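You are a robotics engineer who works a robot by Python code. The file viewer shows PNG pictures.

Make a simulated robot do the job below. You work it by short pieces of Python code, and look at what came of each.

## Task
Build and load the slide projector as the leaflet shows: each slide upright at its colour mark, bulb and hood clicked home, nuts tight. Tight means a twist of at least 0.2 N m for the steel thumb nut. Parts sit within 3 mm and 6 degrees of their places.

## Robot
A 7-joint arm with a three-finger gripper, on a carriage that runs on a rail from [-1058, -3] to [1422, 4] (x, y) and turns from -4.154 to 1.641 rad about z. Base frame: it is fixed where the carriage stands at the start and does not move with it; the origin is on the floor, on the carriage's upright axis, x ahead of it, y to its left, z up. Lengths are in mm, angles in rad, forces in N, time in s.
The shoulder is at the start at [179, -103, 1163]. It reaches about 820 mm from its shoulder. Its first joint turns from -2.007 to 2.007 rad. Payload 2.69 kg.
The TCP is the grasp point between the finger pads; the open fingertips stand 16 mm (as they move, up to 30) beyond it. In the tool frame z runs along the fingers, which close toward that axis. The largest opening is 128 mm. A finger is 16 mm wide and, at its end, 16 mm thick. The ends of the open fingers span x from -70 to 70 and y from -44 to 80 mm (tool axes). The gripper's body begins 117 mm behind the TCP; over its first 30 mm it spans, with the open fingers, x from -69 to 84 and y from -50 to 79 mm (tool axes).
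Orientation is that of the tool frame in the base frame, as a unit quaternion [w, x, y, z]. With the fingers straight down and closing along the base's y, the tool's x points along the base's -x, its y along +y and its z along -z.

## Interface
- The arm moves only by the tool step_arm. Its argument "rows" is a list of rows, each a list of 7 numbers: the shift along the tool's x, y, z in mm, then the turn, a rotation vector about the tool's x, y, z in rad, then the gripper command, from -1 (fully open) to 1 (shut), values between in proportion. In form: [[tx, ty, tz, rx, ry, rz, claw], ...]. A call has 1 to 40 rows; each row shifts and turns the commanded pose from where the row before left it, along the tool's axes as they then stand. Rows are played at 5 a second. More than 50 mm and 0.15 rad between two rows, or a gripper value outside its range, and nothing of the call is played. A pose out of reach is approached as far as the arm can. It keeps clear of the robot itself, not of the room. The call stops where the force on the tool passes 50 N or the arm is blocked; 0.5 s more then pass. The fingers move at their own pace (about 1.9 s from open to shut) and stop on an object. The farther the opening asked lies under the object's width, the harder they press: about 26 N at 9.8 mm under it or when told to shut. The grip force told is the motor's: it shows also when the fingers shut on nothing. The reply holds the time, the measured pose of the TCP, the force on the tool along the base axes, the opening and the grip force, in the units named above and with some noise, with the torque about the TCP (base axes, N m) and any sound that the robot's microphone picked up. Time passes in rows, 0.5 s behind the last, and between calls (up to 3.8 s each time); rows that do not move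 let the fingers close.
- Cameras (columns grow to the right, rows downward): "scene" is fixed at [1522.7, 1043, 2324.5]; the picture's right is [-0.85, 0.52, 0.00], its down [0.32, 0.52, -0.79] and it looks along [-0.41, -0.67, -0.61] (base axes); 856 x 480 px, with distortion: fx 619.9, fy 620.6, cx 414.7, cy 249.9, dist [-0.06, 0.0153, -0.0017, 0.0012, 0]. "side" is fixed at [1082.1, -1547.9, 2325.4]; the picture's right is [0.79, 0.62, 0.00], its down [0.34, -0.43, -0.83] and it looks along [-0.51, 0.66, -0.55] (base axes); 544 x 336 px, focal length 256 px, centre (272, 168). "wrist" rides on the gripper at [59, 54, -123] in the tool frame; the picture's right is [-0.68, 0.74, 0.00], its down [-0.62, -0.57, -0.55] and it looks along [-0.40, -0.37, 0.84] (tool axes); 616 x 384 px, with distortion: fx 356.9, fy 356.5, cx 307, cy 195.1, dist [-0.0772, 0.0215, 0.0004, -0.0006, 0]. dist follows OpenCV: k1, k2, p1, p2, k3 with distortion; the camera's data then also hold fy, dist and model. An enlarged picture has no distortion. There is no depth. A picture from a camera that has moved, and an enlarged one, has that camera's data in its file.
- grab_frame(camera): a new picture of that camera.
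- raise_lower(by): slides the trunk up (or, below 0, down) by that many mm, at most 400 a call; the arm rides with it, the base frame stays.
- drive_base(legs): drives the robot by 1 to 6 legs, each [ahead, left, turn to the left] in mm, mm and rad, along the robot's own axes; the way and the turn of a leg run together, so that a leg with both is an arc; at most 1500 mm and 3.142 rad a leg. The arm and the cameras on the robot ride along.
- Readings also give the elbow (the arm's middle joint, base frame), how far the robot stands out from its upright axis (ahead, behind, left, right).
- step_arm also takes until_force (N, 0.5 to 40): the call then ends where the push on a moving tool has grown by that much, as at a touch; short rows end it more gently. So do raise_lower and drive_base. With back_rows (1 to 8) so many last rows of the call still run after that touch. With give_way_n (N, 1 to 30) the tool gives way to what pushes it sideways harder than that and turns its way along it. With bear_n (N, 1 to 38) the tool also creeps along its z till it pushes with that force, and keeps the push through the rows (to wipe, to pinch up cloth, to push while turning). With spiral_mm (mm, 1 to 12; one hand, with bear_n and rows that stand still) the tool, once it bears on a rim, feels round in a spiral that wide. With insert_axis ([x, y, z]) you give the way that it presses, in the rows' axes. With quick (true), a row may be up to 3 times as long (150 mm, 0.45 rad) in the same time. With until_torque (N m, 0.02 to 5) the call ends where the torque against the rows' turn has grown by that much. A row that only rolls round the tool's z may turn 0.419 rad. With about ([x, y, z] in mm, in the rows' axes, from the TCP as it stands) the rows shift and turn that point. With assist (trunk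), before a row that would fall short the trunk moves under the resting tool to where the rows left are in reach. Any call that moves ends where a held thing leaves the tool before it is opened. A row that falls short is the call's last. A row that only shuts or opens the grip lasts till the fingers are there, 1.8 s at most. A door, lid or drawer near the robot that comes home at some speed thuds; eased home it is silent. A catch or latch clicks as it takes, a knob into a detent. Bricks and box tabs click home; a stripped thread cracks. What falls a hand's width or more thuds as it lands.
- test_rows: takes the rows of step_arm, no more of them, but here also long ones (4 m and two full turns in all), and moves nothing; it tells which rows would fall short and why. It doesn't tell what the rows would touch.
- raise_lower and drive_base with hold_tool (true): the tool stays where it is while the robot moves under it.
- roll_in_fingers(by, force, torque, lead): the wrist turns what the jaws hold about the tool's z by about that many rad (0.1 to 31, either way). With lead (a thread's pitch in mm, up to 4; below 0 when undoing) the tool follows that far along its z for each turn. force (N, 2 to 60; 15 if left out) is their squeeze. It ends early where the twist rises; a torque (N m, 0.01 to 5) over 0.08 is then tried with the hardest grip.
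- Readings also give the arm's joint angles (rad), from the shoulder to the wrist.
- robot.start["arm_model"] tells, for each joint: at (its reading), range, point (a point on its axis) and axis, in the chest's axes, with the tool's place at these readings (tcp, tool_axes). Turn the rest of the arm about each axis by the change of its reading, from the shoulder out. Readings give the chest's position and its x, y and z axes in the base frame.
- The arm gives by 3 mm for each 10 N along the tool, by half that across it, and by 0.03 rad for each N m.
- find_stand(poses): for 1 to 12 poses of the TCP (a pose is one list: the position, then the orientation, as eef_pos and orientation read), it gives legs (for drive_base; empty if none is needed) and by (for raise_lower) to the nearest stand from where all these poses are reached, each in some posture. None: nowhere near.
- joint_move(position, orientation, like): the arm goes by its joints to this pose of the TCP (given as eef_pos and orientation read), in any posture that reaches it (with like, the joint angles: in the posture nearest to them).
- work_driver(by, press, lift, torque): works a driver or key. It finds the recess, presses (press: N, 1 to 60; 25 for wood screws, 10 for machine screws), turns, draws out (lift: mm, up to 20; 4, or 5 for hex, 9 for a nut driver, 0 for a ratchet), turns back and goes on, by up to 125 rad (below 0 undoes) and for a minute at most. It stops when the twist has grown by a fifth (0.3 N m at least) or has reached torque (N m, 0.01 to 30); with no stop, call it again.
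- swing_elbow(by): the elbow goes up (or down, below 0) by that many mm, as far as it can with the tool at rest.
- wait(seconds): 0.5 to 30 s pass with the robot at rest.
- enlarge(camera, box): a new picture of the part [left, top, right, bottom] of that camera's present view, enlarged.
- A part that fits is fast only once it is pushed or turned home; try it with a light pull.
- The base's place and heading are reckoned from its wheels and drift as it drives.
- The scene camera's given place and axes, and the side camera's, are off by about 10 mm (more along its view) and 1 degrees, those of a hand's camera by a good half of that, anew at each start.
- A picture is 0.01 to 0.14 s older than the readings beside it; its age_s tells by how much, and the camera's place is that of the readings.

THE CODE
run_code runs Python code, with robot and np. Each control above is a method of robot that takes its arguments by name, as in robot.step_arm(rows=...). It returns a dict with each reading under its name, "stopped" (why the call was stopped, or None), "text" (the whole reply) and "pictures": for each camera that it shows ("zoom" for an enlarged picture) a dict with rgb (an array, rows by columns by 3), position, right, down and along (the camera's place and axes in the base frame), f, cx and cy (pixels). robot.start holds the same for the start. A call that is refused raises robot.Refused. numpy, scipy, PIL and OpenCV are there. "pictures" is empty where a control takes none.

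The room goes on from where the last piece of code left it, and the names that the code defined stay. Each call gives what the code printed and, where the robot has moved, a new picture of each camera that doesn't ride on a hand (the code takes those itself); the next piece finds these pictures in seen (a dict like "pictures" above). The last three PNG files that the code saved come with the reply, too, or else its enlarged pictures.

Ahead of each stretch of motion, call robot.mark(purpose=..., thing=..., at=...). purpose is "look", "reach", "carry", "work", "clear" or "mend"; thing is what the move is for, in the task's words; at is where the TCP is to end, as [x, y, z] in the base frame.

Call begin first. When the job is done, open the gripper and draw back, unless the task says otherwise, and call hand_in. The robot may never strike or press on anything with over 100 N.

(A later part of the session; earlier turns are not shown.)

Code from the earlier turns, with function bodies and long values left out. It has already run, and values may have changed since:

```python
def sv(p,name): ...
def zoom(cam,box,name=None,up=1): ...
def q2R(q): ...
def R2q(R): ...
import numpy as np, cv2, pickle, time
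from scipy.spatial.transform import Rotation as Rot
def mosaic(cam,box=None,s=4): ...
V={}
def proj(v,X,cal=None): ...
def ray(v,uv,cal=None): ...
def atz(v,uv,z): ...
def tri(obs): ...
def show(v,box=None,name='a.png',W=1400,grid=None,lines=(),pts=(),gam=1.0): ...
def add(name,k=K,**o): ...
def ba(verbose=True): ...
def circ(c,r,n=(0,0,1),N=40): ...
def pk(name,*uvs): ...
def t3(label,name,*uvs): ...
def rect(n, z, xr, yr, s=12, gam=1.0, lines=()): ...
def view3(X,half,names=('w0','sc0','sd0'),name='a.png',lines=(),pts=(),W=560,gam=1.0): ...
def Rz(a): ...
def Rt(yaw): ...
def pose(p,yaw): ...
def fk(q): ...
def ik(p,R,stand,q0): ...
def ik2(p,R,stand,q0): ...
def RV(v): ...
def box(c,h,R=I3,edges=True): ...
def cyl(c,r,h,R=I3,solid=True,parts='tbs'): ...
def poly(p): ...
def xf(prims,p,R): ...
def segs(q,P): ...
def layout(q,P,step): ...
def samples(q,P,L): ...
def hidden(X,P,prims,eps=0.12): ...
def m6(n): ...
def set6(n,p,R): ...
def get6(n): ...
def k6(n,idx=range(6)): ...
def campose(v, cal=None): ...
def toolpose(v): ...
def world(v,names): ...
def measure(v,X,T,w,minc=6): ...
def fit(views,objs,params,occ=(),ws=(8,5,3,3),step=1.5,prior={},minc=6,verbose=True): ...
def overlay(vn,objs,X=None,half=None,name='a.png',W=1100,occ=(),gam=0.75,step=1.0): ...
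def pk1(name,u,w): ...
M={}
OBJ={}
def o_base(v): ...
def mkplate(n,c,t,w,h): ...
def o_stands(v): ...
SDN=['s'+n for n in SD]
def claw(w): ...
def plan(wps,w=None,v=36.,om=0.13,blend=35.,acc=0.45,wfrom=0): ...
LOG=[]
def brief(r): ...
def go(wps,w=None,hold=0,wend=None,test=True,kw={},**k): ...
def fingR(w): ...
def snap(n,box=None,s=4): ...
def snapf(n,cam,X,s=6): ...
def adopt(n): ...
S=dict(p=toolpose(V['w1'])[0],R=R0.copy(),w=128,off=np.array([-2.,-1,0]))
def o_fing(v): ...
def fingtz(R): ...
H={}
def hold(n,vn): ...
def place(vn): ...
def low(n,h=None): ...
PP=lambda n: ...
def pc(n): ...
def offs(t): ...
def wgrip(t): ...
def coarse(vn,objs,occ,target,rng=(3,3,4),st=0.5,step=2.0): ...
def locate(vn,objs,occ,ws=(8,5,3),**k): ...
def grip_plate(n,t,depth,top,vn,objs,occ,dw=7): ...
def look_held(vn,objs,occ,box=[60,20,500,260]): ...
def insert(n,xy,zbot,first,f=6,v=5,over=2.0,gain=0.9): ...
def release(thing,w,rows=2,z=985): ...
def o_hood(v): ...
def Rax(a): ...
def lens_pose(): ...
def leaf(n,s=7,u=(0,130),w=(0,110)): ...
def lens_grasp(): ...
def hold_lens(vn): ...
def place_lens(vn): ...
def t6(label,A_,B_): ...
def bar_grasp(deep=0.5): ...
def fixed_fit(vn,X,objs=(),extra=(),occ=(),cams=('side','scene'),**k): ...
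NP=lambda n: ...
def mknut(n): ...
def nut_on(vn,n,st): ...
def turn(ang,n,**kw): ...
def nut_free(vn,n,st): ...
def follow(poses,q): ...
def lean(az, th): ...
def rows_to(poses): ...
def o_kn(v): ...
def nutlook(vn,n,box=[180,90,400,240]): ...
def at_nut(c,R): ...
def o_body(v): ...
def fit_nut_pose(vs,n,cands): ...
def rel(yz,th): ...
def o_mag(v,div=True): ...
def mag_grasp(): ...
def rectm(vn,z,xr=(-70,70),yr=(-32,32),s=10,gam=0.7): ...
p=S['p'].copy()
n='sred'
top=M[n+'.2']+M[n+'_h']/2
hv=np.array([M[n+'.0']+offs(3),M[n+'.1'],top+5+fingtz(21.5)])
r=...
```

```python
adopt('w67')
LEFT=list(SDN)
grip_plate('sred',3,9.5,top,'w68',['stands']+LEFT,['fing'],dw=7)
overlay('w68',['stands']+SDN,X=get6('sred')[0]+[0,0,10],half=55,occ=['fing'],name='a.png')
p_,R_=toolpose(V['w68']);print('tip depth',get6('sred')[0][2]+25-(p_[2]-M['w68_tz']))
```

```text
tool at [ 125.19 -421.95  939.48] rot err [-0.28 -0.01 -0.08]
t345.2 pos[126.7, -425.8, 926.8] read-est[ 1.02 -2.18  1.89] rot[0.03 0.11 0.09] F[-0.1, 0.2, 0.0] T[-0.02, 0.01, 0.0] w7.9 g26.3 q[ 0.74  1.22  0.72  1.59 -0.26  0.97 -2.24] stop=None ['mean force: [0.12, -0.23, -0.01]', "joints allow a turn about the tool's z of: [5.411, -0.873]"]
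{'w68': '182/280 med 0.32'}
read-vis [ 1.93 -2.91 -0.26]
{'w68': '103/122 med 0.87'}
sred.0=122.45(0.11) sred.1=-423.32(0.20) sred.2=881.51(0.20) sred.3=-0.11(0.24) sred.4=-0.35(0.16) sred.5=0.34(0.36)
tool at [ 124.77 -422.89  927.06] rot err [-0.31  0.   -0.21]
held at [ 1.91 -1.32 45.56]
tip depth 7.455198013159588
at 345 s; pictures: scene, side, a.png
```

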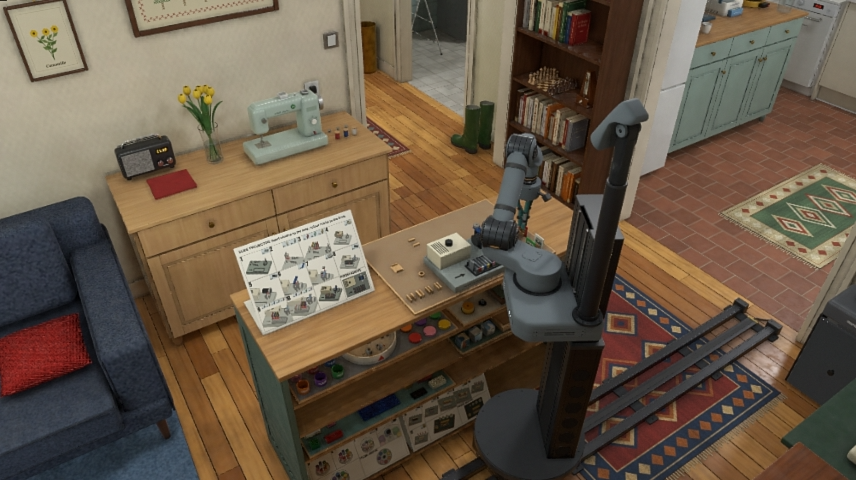

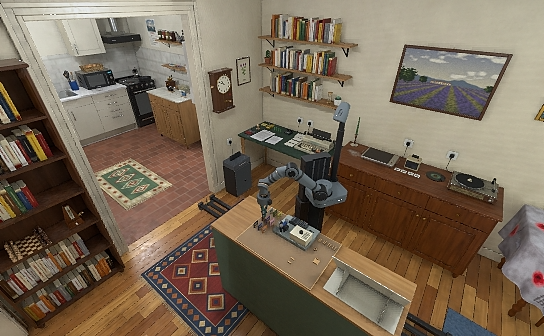

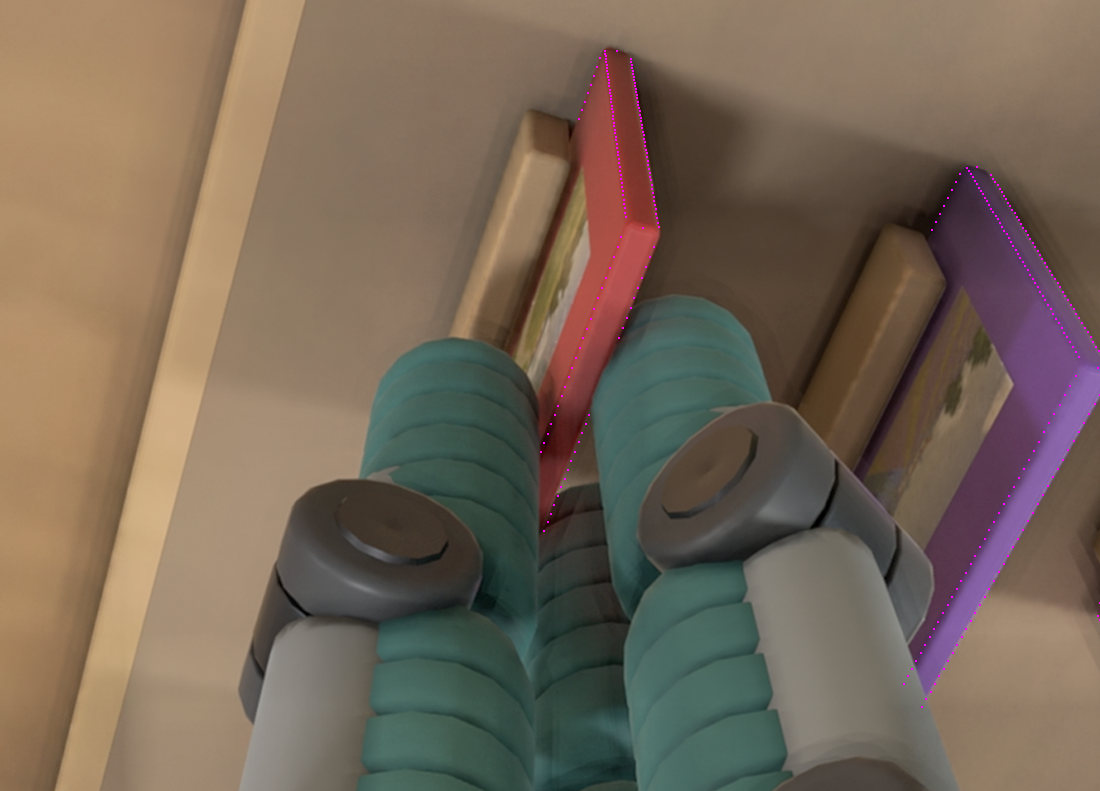

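```python
SLOT=dict(sred=50.5,swhite=38.0,sblue=25.3,syellow=12.7,sblack=0.1,spink=-12.5,sgreen=-25.0,sorange=-37.6,spurple=-50.2)
def slotxy(n):
    q,Q=get6('mag');return (q+Q[:,0]*SLOT[n])[:2]
def tcp_for(n,zlow):
    lo=H['p']-H['R'][:,2]*25
    return np.r_[slotxy(n),zlow]-S['R']@lo
LEFT.remove('sred');DONE=[]
p=S['p'].copy();hv=tcp_for('sred',918.5);print(hv)
robot.mark(purpose='carry',thing='red slide',at=[float(a) for a in tcp_for('sred',892)])
r=go([(p+[0,0,82],None),([255,-335,1012],None),(hv+[0,0,24],None),(hv,None)],v=[18,32,32,12],blend=[30,50,18],hold=1)
snap('w69',[0,0,616,384],s=4)
locate('w69',['base','hood','mag0'],['fing','sred','lens','bar'],verbose='short')
fit(['w69'],['sred'],k6('sred'),occ=['fing'],ws=(10,6,4,3),prior={'sred.0':1,'sred.1':.7,'sred.2':.3,'sred.3':.01,'sred.4':.02,'sred.5':.02})
print('low',low('sred'),'slot',slotxy('sred'))
overlay('w69',['mag','base','hood','sred'],occ=['fing'],name='a.png')
overlay('w69',['mag','sred'],X=low('sred')+[0,15,0],half=35,occ=['fing'],name='b.png')
```

```text
[ 436.06 -321.54  989.06]
t349.2 pos[435.7, -325.2, 989.0] read-est[-0.36 -3.66 -0.06] rot[ 0.    0.   -0.02] F[-0.2, -0.4, 0.0] T[0.01, 0.0, 0.04] w7.7 g25.8 q[ 0.09  1.4   0.06  2.4  -0.21  0.79 -1.72] stop=None ["joints allow a turn about the tool's z of: [4.712, -1.396]"]
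{'w69': '1333/1480 med 0.71'}
read-vis [-1.81 -0.65  0.69]
{'w69': '114/121 med 0.27'}
sred.0=434.92(0.09) sred.1=-325.13(0.20) sred.2=942.77(0.30) sred.3=0.10(0.33) sred.4=-0.07(0.12) sred.5=0.05(0.28)
low [ 434.95 -325.09  917.77] slot [ 433.9  -321.65]
at 349 s; pictures: scene, side, a.png, b.png
```

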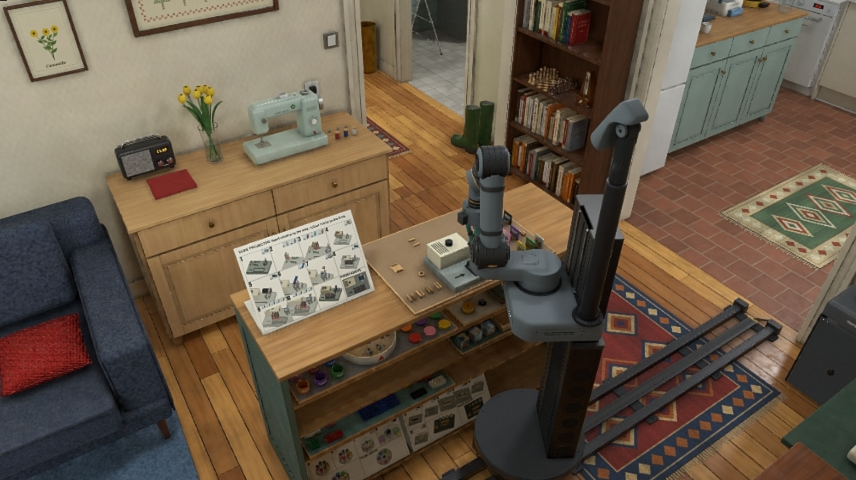

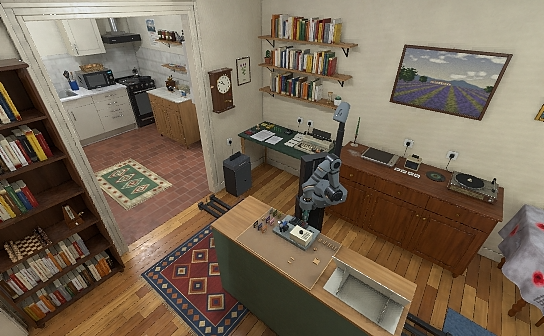

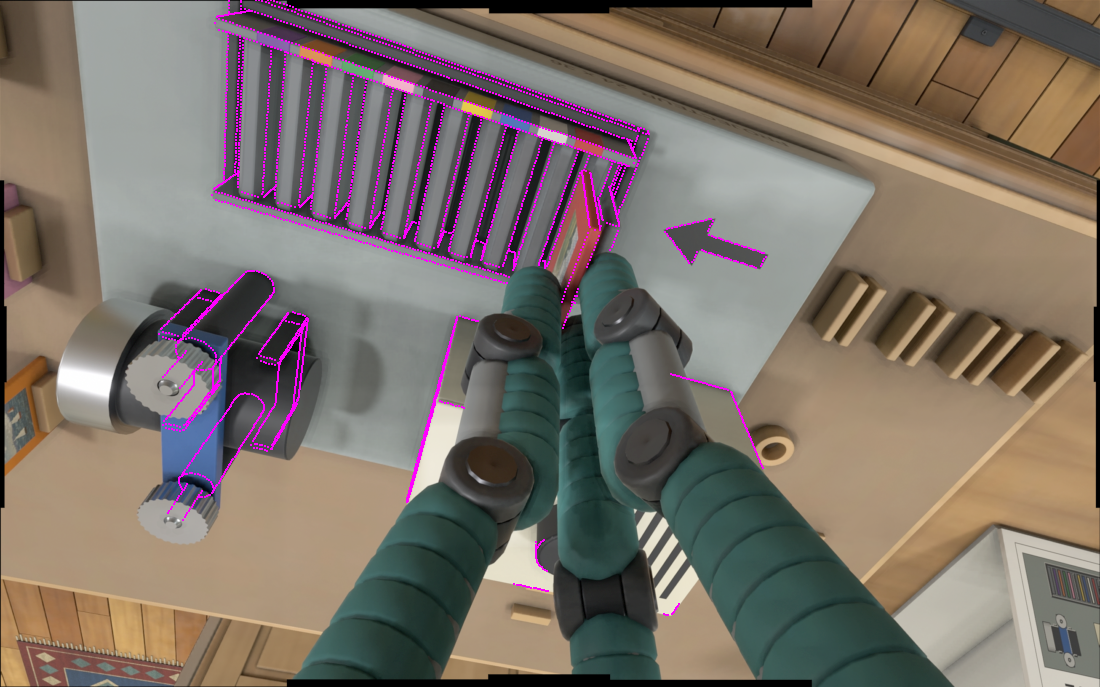

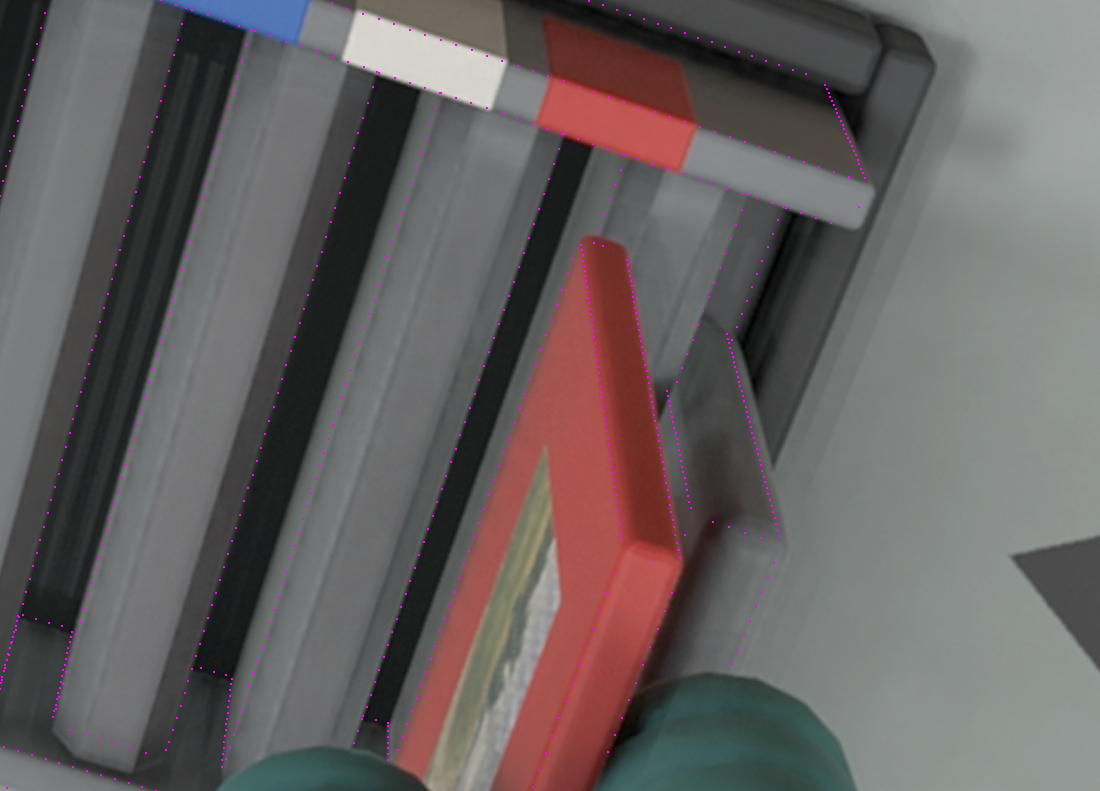

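```python
SPR={'.0':1,'.1':.7,'.2':.15,'.3':.01,'.4':.02,'.5':.02}
def fitheld(vn):
    n=H['n'];fit([vn],[n],k6(n),occ=['fing']+DONE,ws=(8,5,3,3),prior={n+k:s for k,s in SPR.items()},verbose=False)
# joint refit of tool and magazine
fit(['w69'],['base','hood','mag0'],k6('w69')+['mag.0','mag.1','mag.5'],occ=['fing','sred','lens','bar'],ws=(5,3,3),prior={f'w69.{i}':0.003 for i in(3,4,5)})
place('w69');fitheld('w69');adopt('w69');hold('sred','w69')
lo=low('sred');print('low',lo,'slot',slotxy('sred'),'ang',np.degrees(m6('sred')[3:]))
d=np.r_[(slotxy('sred')-lo[:2])*0.9,914.6-lo[2]];p=S['p'].copy()
r=go([(p+d,None)],v=3,hold=1,test=False)
def check(vn,box=[100,0,500,250]):
    n=H['n'];snap(vn,box,s=4)
    locate(vn,['base','hood','mag0']+DONE,['fing',n,'lens','bar'],verbose='short');fitheld(vn);adopt(vn);hold(n,vn)
    lo=low(n);print('low',lo,'to go',slotxy(n)-lo[:2],'ang',np.degrees(m6(n)[3:]))
    overlay(vn,['mag',n]+DONE,X=lo+[0,12,0],half=40,occ=['fing'],name='b.png',W=900)
check('w70')
```

```text
{'w69': '1365/1489 med 0.65'}
w69.0=1.57(0.09) w69.1=-2.72(0.08) w69.2=-0.94(0.09) w69.3=-0.26(0.05) w69.4=-0.01(0.04) w69.5=-0.07(0.02) mag.0=384.01(0.07) mag.1=-321.49(0.04) mag.5=-0.01(0.03)
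tool at [ 437.63 -324.26  988.12] rot err [-0.26 -0.01 -0.07]
held at [ 2.04 -1.75 45.55]
low [ 435.01 -324.99  917.57] slot [ 434.51 -321.5 ] ang [-0.07 -0.03 -0.  ]
t350.2 pos[436.1, -321.3, 987.3] read-est[-1.08 -0.18  2.15] rot[ 0.03  0.11 -0.02] F[0.3, 0.0, -0.5] T[0.05, -0.02, -0.02] w7.7 g25.8 q[ 0.09  1.41  0.06  2.42 -0.2   0.77 -1.72] stop=None ["joints allow a turn about the tool's z of: [4.712, -1.222]"]
{'w70': '1182/1290 med 0.60'}
read-vis [-1.19 -0.89  1.49]
tool at [ 437.29 -320.41  985.81] rot err [-0.34  0.18 -0.09]
held at [ 2.3  -1.6  45.55]
low [ 434.19 -320.8   915.27] to go [ 0.32 -0.69] ang [ 0.25  0.39 -0.07]
at 350 s; pictures: scene, side, b.png
```

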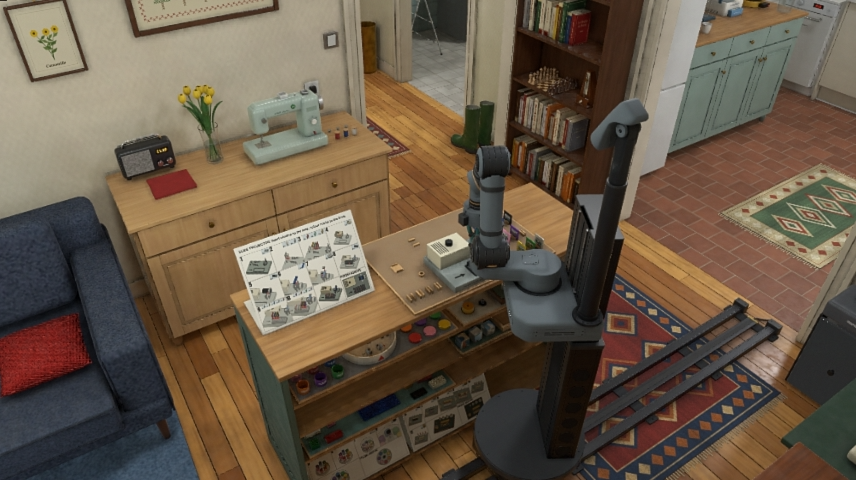

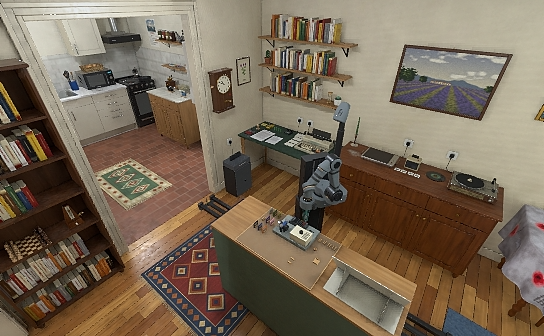

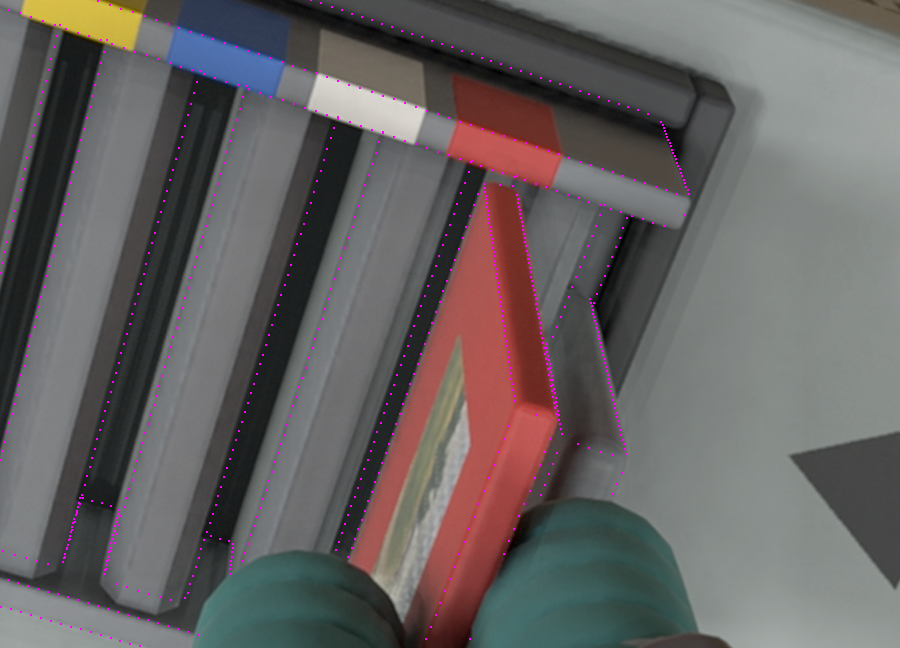

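```python
z=insert('sred',slotxy('sred'),890.3,first=1.2,f=3,v=4,over=1.5,gain=0.8)
check('w71')
```

```text
t351.5 pos[435.3, -321.5, 981.9] read-est[-1.  -1.5  0. ] rot[ 0.11 -0.03  0.09] F[0.6, 0.4, -0.1] T[0.03, 0.0, -0.01] w7.7 g26.3 q[ 0.03  1.48  0.09  2.39 -0.2   0.76 -1.73] stop=stopped in row 4: the force on the tool changed by as much as was asked; the commanded pose now lies on the row's line, as far along as the tool got ["joints allow a turn about the tool's z of: [4.712, -1.222]", "stopped in row 4: the force on the tool changed by as much as was asked; the commanded pose now lies on the row's line, as far along as the tool got"]
low edge z about 911.4
{'w71': '1167/1277 med 0.55'}
read-vis [-1.65 -1.8   0.04]
tool at [ 436.95 -319.7   981.86] rot err [-0.3  -0.07 -0.02]
held at [ 2.17 -1.55 45.55]
low [ 434.4  -320.04  911.31] to go [ 0.11 -1.46] ang [ 0.37 -0.11  0.11]
at 352 s; pictures: scene, side, b.png
```

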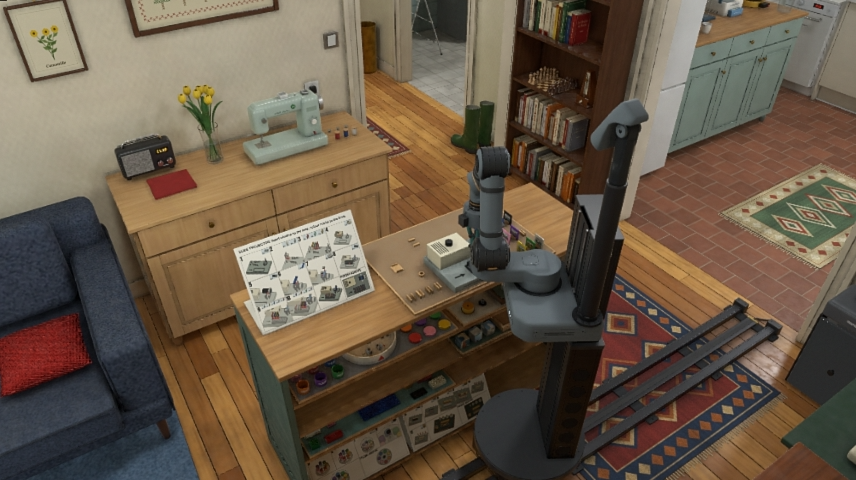

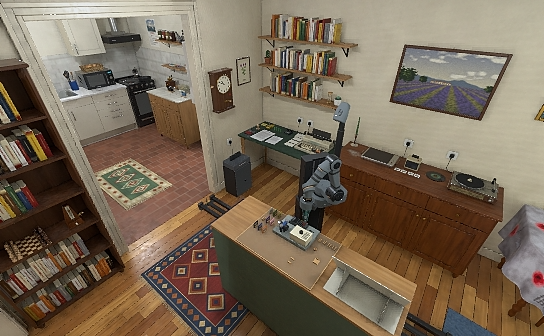

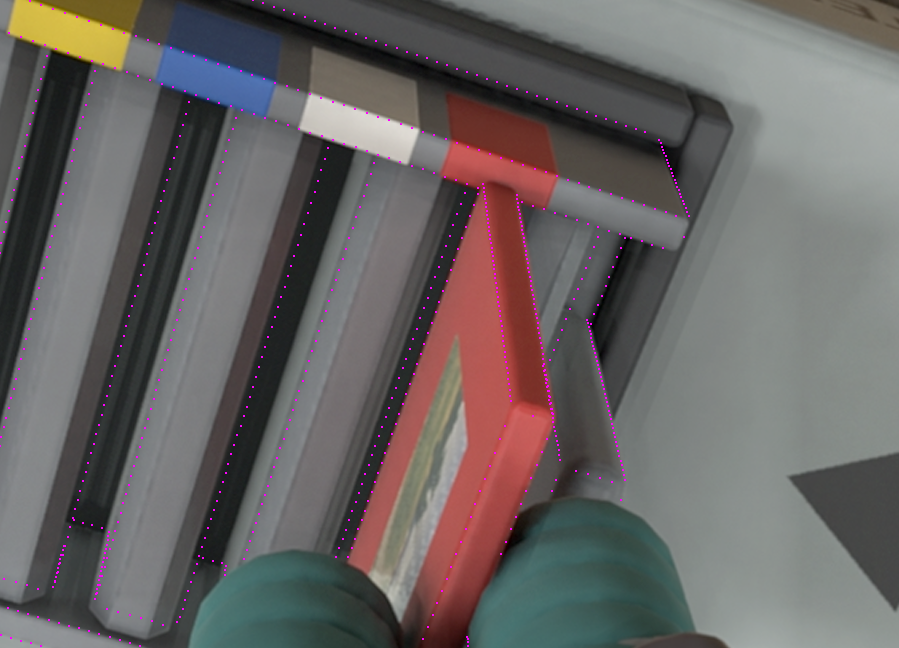

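```python
print(LOG[-1][2].keys())
for p_,R_,r_ in LOG[-14:]:
    print(np.round(p_,1),r_['eef_pos'],r_['joint angles'],r_.get('trunk'),r_.get('elbow'))
print(LOG[-1][2]['text'])
print(robot.start['arm_model'])
```

```text
dict_keys(['stopped', 'text', 'time', 'eef_pos', 'orientation', 'force', 'ft_torque', 'grip_width', 'grip_force', 'joint angles', 'elbow', "joints allow a turn about the tool's z of", 'trunk travel left (down, up)', 'robot x, y, heading', 'stands out', 'chest position', 'chest axes', 'stopped in row 4'])
[ 324.  -396.8  981.1] [323.0, -398.3, 981.1] [0.559, 1.082, 0.236, 2.204, -0.213, 0.819, -0.827] None [424.7, -255.2, 1415.4]
[ 324.  -396.5  980.9] [323.0, -398.0, 980.9] [0.415, 1.26, 0.288, 2.121, -0.215, 0.848, 0.714] None [431.5, -251.0, 1411.9]
[ 324.1 -395.9  978.6] [323.1, -397.4, 978.6] [0.476, 1.175, 0.272, 2.161, -0.223, 0.824, -0.188] None [432.0, -255.2, 1413.1]
[  40.7 -470.9  921.3] [39.6, -470.5, 920.3] [1.257, 0.679, 0.923, 1.196, -0.286, 1.318, -0.995] None [177.9, -334.9, 1290.6]
[  44.5 -470.7  889.8] [44.1, -473.3, 890.6] [1.227, 0.703, 0.981, 1.21, -0.26, 1.225, -0.96] None [178.0, -345.1, 1277.3]
[ 385.2 -333.   936.4] [384.8, -335.0, 938.2] [0.3, 1.332, 0.23, 2.485, -0.127, 0.492, -2.304] None [457.8, -230.2, 1416.3]
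[ 383.7 -330.8  933.6] [382.7, -332.3, 933.6] [0.178, 1.484, 0.295, 2.414, -0.133, 0.501, -2.332] None [460.4, -227.0, 1408.2]
[ 385.3 -333.1  925.5] [384.3, -334.6, 925.5] [0.14, 1.518, 0.335, 2.388, -0.127, 0.485, -2.323] None [458.3, -232.5, 1403.5]
[ 384.3 -333.6  924. ] [383.1, -335.1, 925.3] [0.141, 1.515, 0.337, 2.384, -0.127, 0.487, -2.323] None [459.9, -235.1, 1402.5]
[ 125.7 -423.6  941.2] [125.0, -424.1, 939.2] [0.75, 1.211, 0.684, 1.592, -0.271, 1.011, -2.253] None [287.5, -307.4, 1344.7]
[ 125.7 -423.6  924.9] [126.7, -425.8, 926.8] [0.742, 1.216, 0.716, 1.593, -0.26, 0.97, -2.239] None [280.6, -311.2, 1337.2]
[ 436.1 -321.5  989.1] [435.7, -325.2, 989.0] [0.094, 1.4, 0.061, 2.403, -0.206, 0.789, -1.719] None [517.0, -171.1, 1424.9]
[ 437.2 -321.1  985.1] [436.1, -321.3, 987.3] [0.093, 1.41, 0.058, 2.421, -0.202, 0.771, -1.724] None [511.2, -168.5, 1426.6]
[ 436.3 -320.   981.9] [435.3, -321.5, 981.9] [0.031, 1.477, 0.094, 2.391, -0.201, 0.764, -1.728] None [515.5, -170.6, 1423.4]
time: 351.5
eef_pos: [435.3, -321.5, 981.9]
orientation: [0.0, 0.258, 0.966, 0.001]
force: [0.6, 0.4, -0.1]
ft_torque: [0.03, 0.0, -0.01]
grip_width: 7.7
grip_force: 26.3
joint angles: [0.031, 1.477, 0.094, 2.391, -0.201, 0.764, -1.728]
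elbow: [515.5, -170.6, 1423.4]
joints allow a turn about the tool's z of: [4.712, -1.222]
trunk travel left (down, up): [-761.0, 229.0]
robot x, y, heading: [357.2, 0.2, -0.546]
stands out: [1149.0, 1454.0, 766.0, 951.0]
chest position: [360.6, 1.2, 1142.3]
chest axes: [[0.8554, -0.518, 0.0001], [0.518, 0.8554, -0.0001], [0.0, 0.0001, 1.0]]
stopped in row 4: the force on the tool changed by as much as was asked; the commanded pose now lies on the row's line, as far along as the tool got
{'at': [0.71297, 0.4105, 0.04328, 1.91899, -0.39671, 1.39452, -1.52036], 'range': [[-1.95477, 1.95477], [-2.35619, 2.35619], [-0.31416, 2.70526], [0.03491, 2.56563], [-2.86234, 2.86234], [-2.86234, 2.86234], [-3.00197, 3.00197]], 'point': [[60.0, 0.0, -100.0], [178.8, -102.7, -20.0], [178.8, -102.7, 0.0], [199.3, -145.5, 285.4], [234.9, -219.8, 289.4], [298.3, -351.9, 228.9], [298.3, -351.9, 158.9]], 'axis': [[0.0, 0.0, -1.0], [0.0, 0.0, -1.0], [0.9016, 0.4325, 0.0], [0.9016, 0.4325, 0.0], [0.3998, -0.8334, -0.3816], [0.8649, 0.0437, -0.5001], [0.0001, 0.0, -1.0]], 'slides': [False, False, False, False, False, False, False], 'tcp': [298.3, -351.9, -51.1], 'tool_axes': [[-1.0, 0.0, 0.0], [0.0, 1.0, 0.0], [0.0001, 0.0, -1.0]]}
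at 352 s; pictures: none, as the robot has not moved
```

```python
p=S['p'].copy();lo=low('sred')
r=go([(p+[0.1,-1.3,0.3],None),(p+[0.1,-1.3,890.3-lo[2]-1.0],None)],v=[0.8,4],blend=0.3,test=False,kw=dict(until_force=3))
check('w72')
```

```text
t354.1 pos[436.0, -322.3, 961.2] read-est[-1.  -1.5  0. ] rot[ 0.11 -0.03  0.09] F[-0.7, 0.3, 0.6] T[-0.02, -0.02, 0.05] w7.7 g26.0 q[ 0.02  1.48  0.17  2.42 -0.17  0.64 -1.69] stop=stopped in row 9: the force on the tool changed by as much as was asked; the commanded pose now lies on the row's line, as far along as the tool got ["joints allow a turn about the tool's z of: [4.712, -1.396]", "stopped in row 9: the force on the tool changed by as much as was asked; the commanded pose now lies on the row's line, as far along as the tool got"]
{'w72': '927/1037 med 0.58'}
read-vis [-2.27 -0.49  1.63]
tool at [ 438.27 -321.81  959.57] rot err [-0.31  0.08 -0.06]
held at [ 2.47 -1.45 45.55]
low [ 435.12 -321.81  889.03] to go [-0.62  0.31] ang [0.6  0.49 0.  ]
at 354 s; pictures: scene, side, b.png
```

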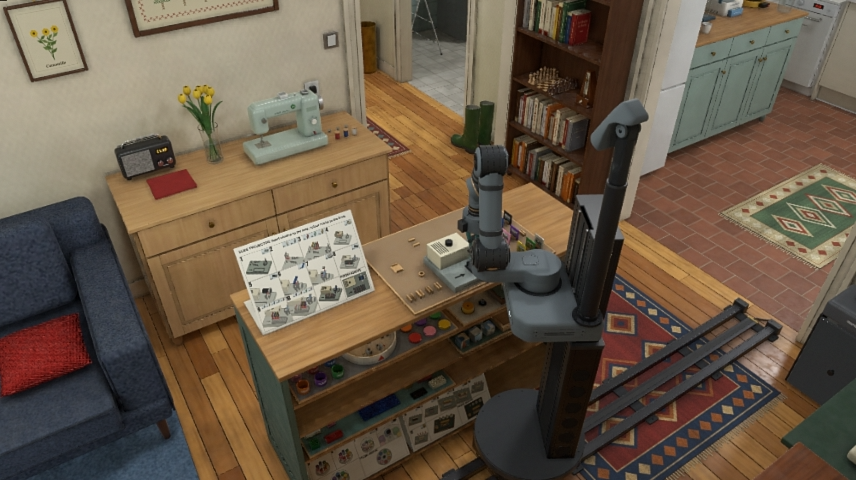

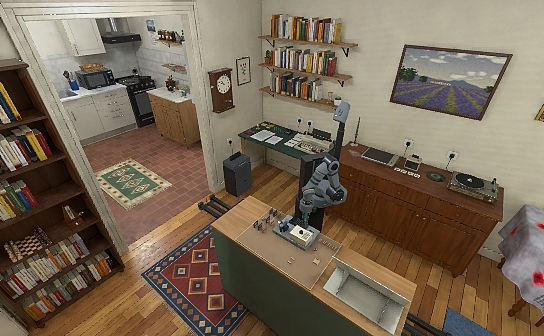

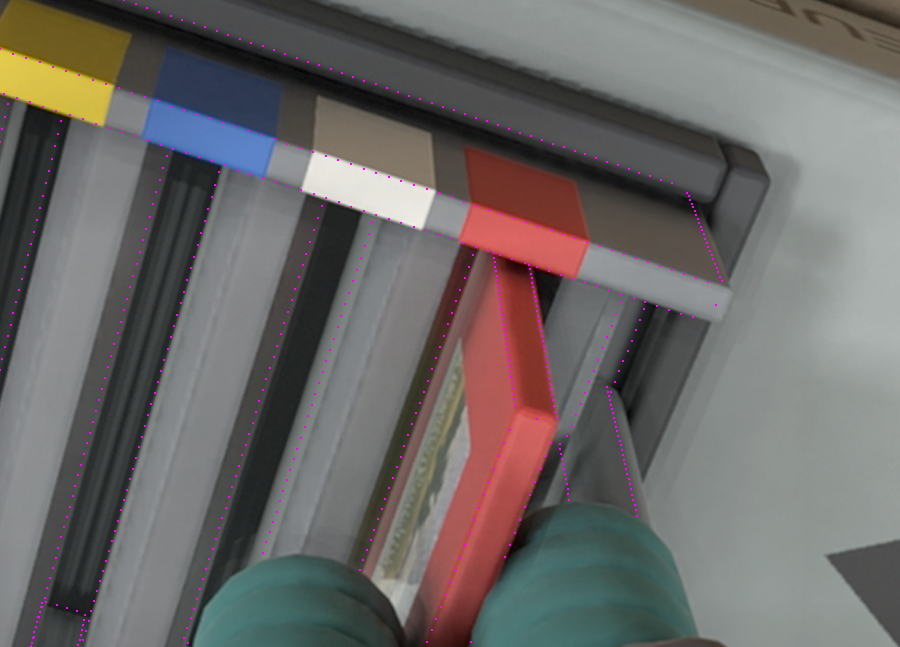

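```python
NAME=lambda n:n[1:]+' slide'
CNT=[73]
def nv():
    CNT[0]+=1;return 'w%d'%(CNT[0]-1)
def seat(n):
    set6(n,np.r_[slotxy(n),915.0],np.eye(3));DONE.append(n)
FFP=np.array([0.5,-1.6,0.8]);ERRP=[];ERRM=[]
def reach(n,prev,via=[],depth=8.5):
    release(NAME(prev),17,rows=2,z=992);seat(prev)
    p=S['p'].copy();g=np.array([M[n+'.0']+2.7,M[n+'.1'],907.0-depth+28.1])
    robot.mark(purpose='reach',thing=NAME(n),at=[float(a) for a in g])
    wps=[(np.r_[p[:2],996],None)]+[(x,None) for x in via]+[(g+FFP+[0,0,48],None),(g+FFP,None)]
    go(wps,w=27,wfrom=20,v=[16]+[36]*(len(via)+1)+[16],blend=[20]+[50]*len(via)+[28],hold=1)
    vn=nv();snap(vn,[60,0,560,330],s=4);locate(vn,['stands']+LEFT,['fing'],verbose='short');adopt(vn)
    fit([vn],[n],k6(n),occ=['fing'],ws=(5,3,3),prior={n+'.0':1,n+'.1':.5,n+'.2':.1,n+'.3':.003,n+'.4':.03,n+'.5':.03})
    e=S['p']-g;ERRP.append(e-FFP);print('pick error',e,'raw',e-FFP)
    overlay(vn,['stands']+LEFT,X=get6(n)[0]+[0,0,10],half=70,occ=['fing'],name='a.png',W=900)
    return e
e=reach('swhite','sred')
```

```text
t354.9 pos[436.0, -322.3, 961.4] read-est[-2.27 -0.49  1.83] rot[ 0.08 -0.14  0.09] F[-0.1, -0.6, 0.4] T[-0.02, -0.02, 0.03] w16.7 g0.0 q[ 0.02  1.48  0.17  2.42 -0.17  0.64 -1.69] stop=None ['mean force: [-0.13, -0.14, 0.96]', "joints allow a turn about the tool's z of: [4.712, -1.396]"]
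t358.6 pos[123.9, -330.3, 925.0] read-est[-1.89 -0.54 -2.4 ] rot[ 0.    0.   -0.02] F[0.3, -0.9, -0.3] T[0.03, -0.01, -0.01] w26.9 g0.0 q[ 0.74  1.44  0.57  1.85 -0.22  0.84 -2.41] stop=None ["joints allow a turn about the tool's z of: [5.411, -0.524]"]
{'w73': '355/492 med 0.60'}
read-vis [-0.29 -1.33 -0.28]
tool at [ 124.19 -328.97  925.28] rot err [-0.29 -0.1  -0.17]
{'w73': '148/195 med 0.28'}
swhite.0=122.56(0.05) swhite.1=-328.12(0.12) swhite.2=881.42(0.10) swhite.3=0.01(0.16) swhite.4=0.02(0.10) swhite.5=0.03(0.08)
pick error [-1.1  -0.81 -1.32] raw [-1.6   0.79 -2.12]
at 359 s; pictures: scene, side, a.png
```

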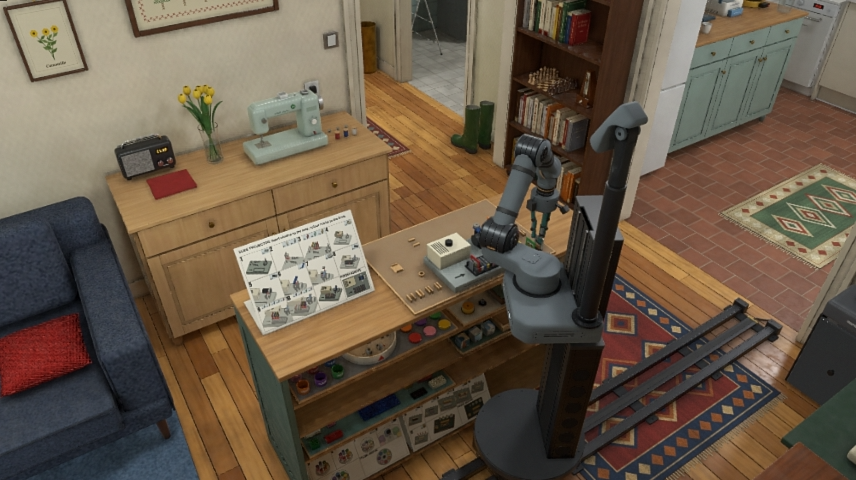

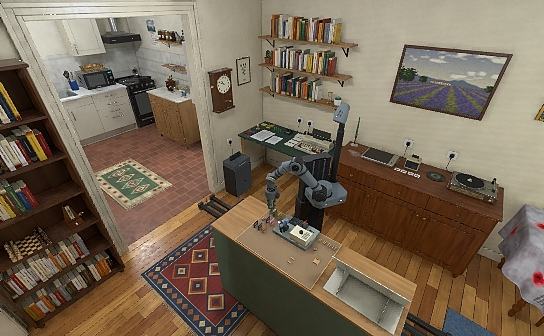

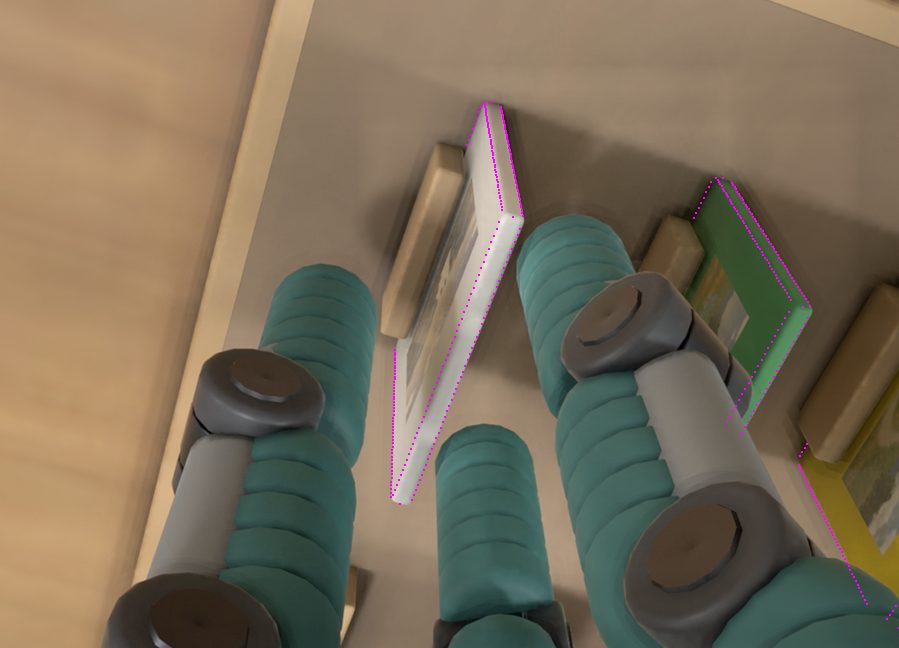

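```python
FFM=np.array([-1.3,2.4,0.9])
def pinch(n):
    r=go([],hold=3,wend=2.3)
    vn=nv();snap(vn,[60,0,560,330],s=4);locate(vn,['stands']+[o for o in LEFT if o!=n],['fing',n],verbose='short') if len(LEFT)>3 else None
    return r,vn
def pinch(n):
    vp='w%d'%(CNT[0]-1)
    r=go([],hold=3,wend=2.3);assert 6.0<r['grip_width']<10.5 and r['grip_force']>10
    vn=nv();snap(vn,[130,40,490,300],s=4)
    for i in range(3): M[f'{vn}.{i+3}']=M[f'{vp}.{i+3}']
    fit([vn],[n],k6(n),occ=['fing'],ws=(10,6,4,3),prior={n+'.0':1,n+'.1':.5,n+'.2':.1,n+'.3':.005,n+'.4':.03,n+'.5':.03})
    hold(n,vn);LEFT.remove(n)
def carry(n,via=[],lift=82):
    p=S['p'].copy();hv=tcp_for(n,915.5)
    robot.mark(purpose='carry',thing=NAME(n),at=[float(a) for a in tcp_for(n,901)])
    wps=[(p+[0,0,lift],None)]+[(x,None) for x in via]+[(hv+FFM+[-1,0,26],None),(hv+FFM,None)]
    r=go(wps,v=[18]+[32]*(len(via)+1)+[10],blend=[30]+[50]*len(via)+[16],hold=1);assert r['grip_width']>6
    check(nv());e=low(n)-np.r_[slotxy(n),915.5];ERRM.append(e-FFM);print('carry error',e,'raw',e-FFM)
pinch('swhite');carry('swhite')
```

```text
t360.0 pos[124.2, -330.1, 925.2] read-est[ 0.01 -1.13 -0.08] rot[-0.03 -0.11  0.09] F[1.2, 0.7, 0.2] T[0.01, -0.02, -0.01] w8.2 g26.3 q[ 0.74  1.44  0.57  1.85 -0.22  0.84 -2.41] stop=None ['mean force: [0.32, 0.23, -0.17]', "joints allow a turn about the tool's z of: [5.411, -0.698]"]
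{'w74': '98/124 med 0.94'}
swhite.0=122.78(0.10) swhite.1=-328.04(0.16) swhite.2=881.42(0.10) swhite.3=-0.06(0.22) swhite.4=-0.63(0.15) swhite.5=3.18(0.32)
held at [ 1.87  0.24 43.85]
t364.0 pos[422.2, -321.1, 985.2] read-est[ 0.23 -0.75 -0.05] rot[-0.11  0.03 -0.02] F[-0.5, 0.7, 0.5] T[-0.01, -0.01, 0.03] w7.5 g26.1 q[ 0.14  1.41  0.05  2.42 -0.2   0.78 -1.77] stop=None ["joints allow a turn about the tool's z of: [4.712, -1.222]"]
{'w75': '1150/1322 med 0.66'}
read-vis [-0.24 -0.58 -0.17]
tool at [ 422.44 -320.52  985.37] rot err [-0.33 -0.33  0.01]
held at [ 1.81  0.44 43.85]
low [ 421.57 -319.5   916.51] to go [ 0.44 -1.99] ang [-0.03 -0.52  4.11]
carry error [-0.44  1.99  1.01] raw [ 0.86 -0.41  0.11]
at 364 s; pictures: scene, side, b.png
```

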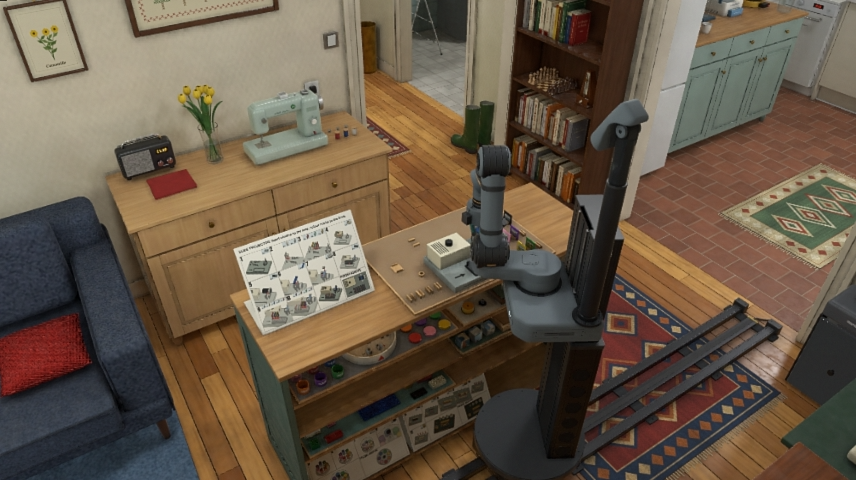

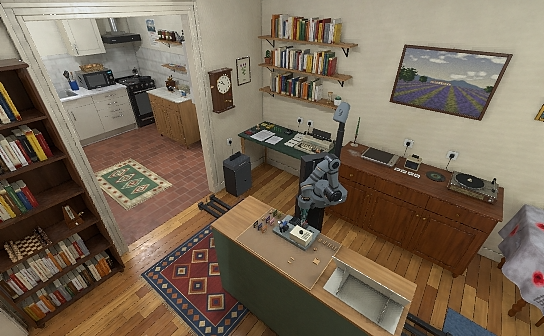

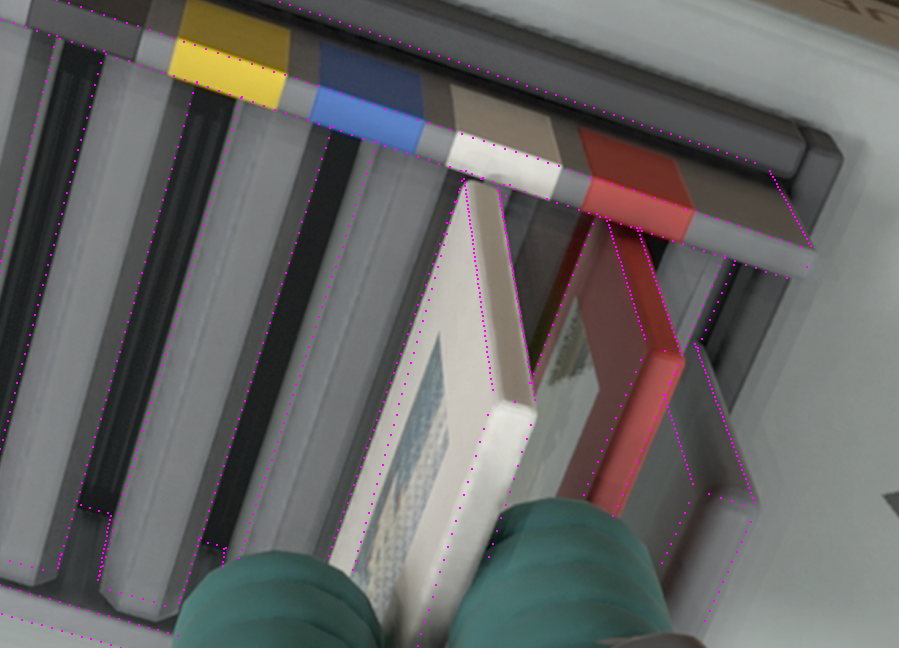

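```python
SPR={'.0':0.6,'.1':.7,'.2':.1,'.3':.01,'.4':.008,'.5':.003}
def nominal(n,vn):
    # slide square to the fingers, at the known place between them
    p,R=toolpose(V[vn]);Rn=R@Rt(-30).T;d=Rn.T@(get6(n)[0]-p);d[0]=-2.55
    set6(n,p+Rn@d,Rot.from_rotvec([0.005,0,0]).as_matrix()@Rn)
nominal('swhite','w75');print(m6('swhite'))
fit(['w75'],['swhite'],k6('swhite'),occ=['fing'],ws=(6,4,3,3),prior={'swhite'+k:s for k,s in SPR.items()})
hold('swhite','w75');lo=low('swhite');print(lo,slotxy('swhite')-lo[:2])
overlay('w75',['mag','swhite']+DONE,X=lo+[0,12,0],half=32,occ=['fing'],name='b.png',W=1000)
```

```text
[ 420.14 -319.49  941.5    -0.     -0.01    0.  ]
{'w75': '110/123 med 0.24'}
swhite.0=419.81(0.05) swhite.1=-319.84(0.12) swhite.2=941.50(0.10) swhite.3=-0.07(0.28) swhite.4=-0.48(0.09) swhite.5=0.05(0.14)
held at [ 2.96 -0.64 43.86]
[ 420.02 -319.88  916.5 ] [ 1.98 -1.62]
at 364 s; pictures: b.png
```

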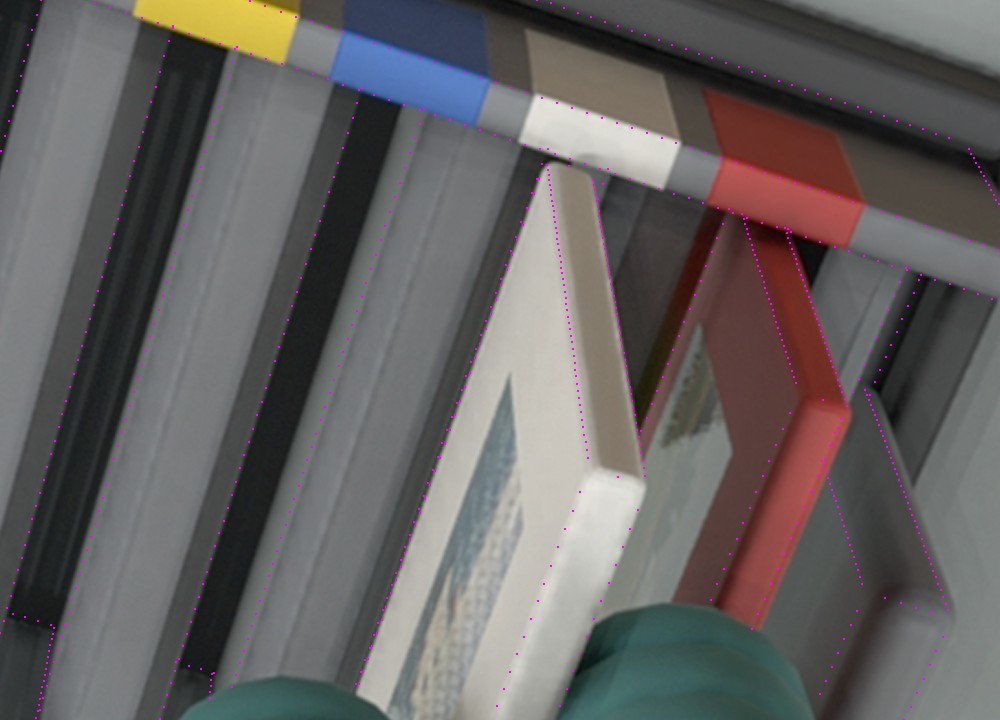

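```python
def fitheld(vn):
    n=H['n'];nominal(n,vn);fit([vn],[n],k6(n),occ=['fing'],ws=(6,4,3,3),prior={n+k:s for k,s in SPR.items()},verbose=False)
def sink(n,gain=(0.9,1.0),bias=(0,0),ztcp=971.0,zmouth=913.2):
    p=S['p'].copy();lo=low(n);d=(slotxy(n)-lo[:2])*gain+bias
    r=go([(p+np.r_[d,min(zmouth-lo[2],0.3)],None),(np.r_[p[:2]+d,ztcp],None)],v=[2.5,4],blend=0.6,test=False,kw=dict(until_force=3))
    check(nv());print('tip above neighbour',S['p'][2]-28.1-940.3);return r
r=sink('swhite')
```

```text
t365.5 pos[423.6, -322.4, 973.0] read-est[-0.63 -0.26  2.  ] rot[-0.11  0.03 -0.02] F[-0.2, -0.3, -0.6] T[-0.03, 0.03, 0.0] w7.5 g26.4 q[ 0.06  1.49  0.13  2.39 -0.19  0.72 -1.76] stop=None ["joints allow a turn about the tool's z of: [4.712, -1.222]"]
{'w76': '1134/1287 med 0.68'}
read-vis [-0.31 -0.89 -0.17]
tool at [ 423.91 -321.51  973.17] rot err [-0.34 -0.34 -0.  ]
held at [ 2.98 -0.62 43.86]
low [ 421.5  -320.81  904.3 ] to go [ 0.51 -0.68] ang [ 0.01 -0.5   0.03]
tip above neighbour 4.773689975455341
at 365 s; pictures: scene, side, b.png
```

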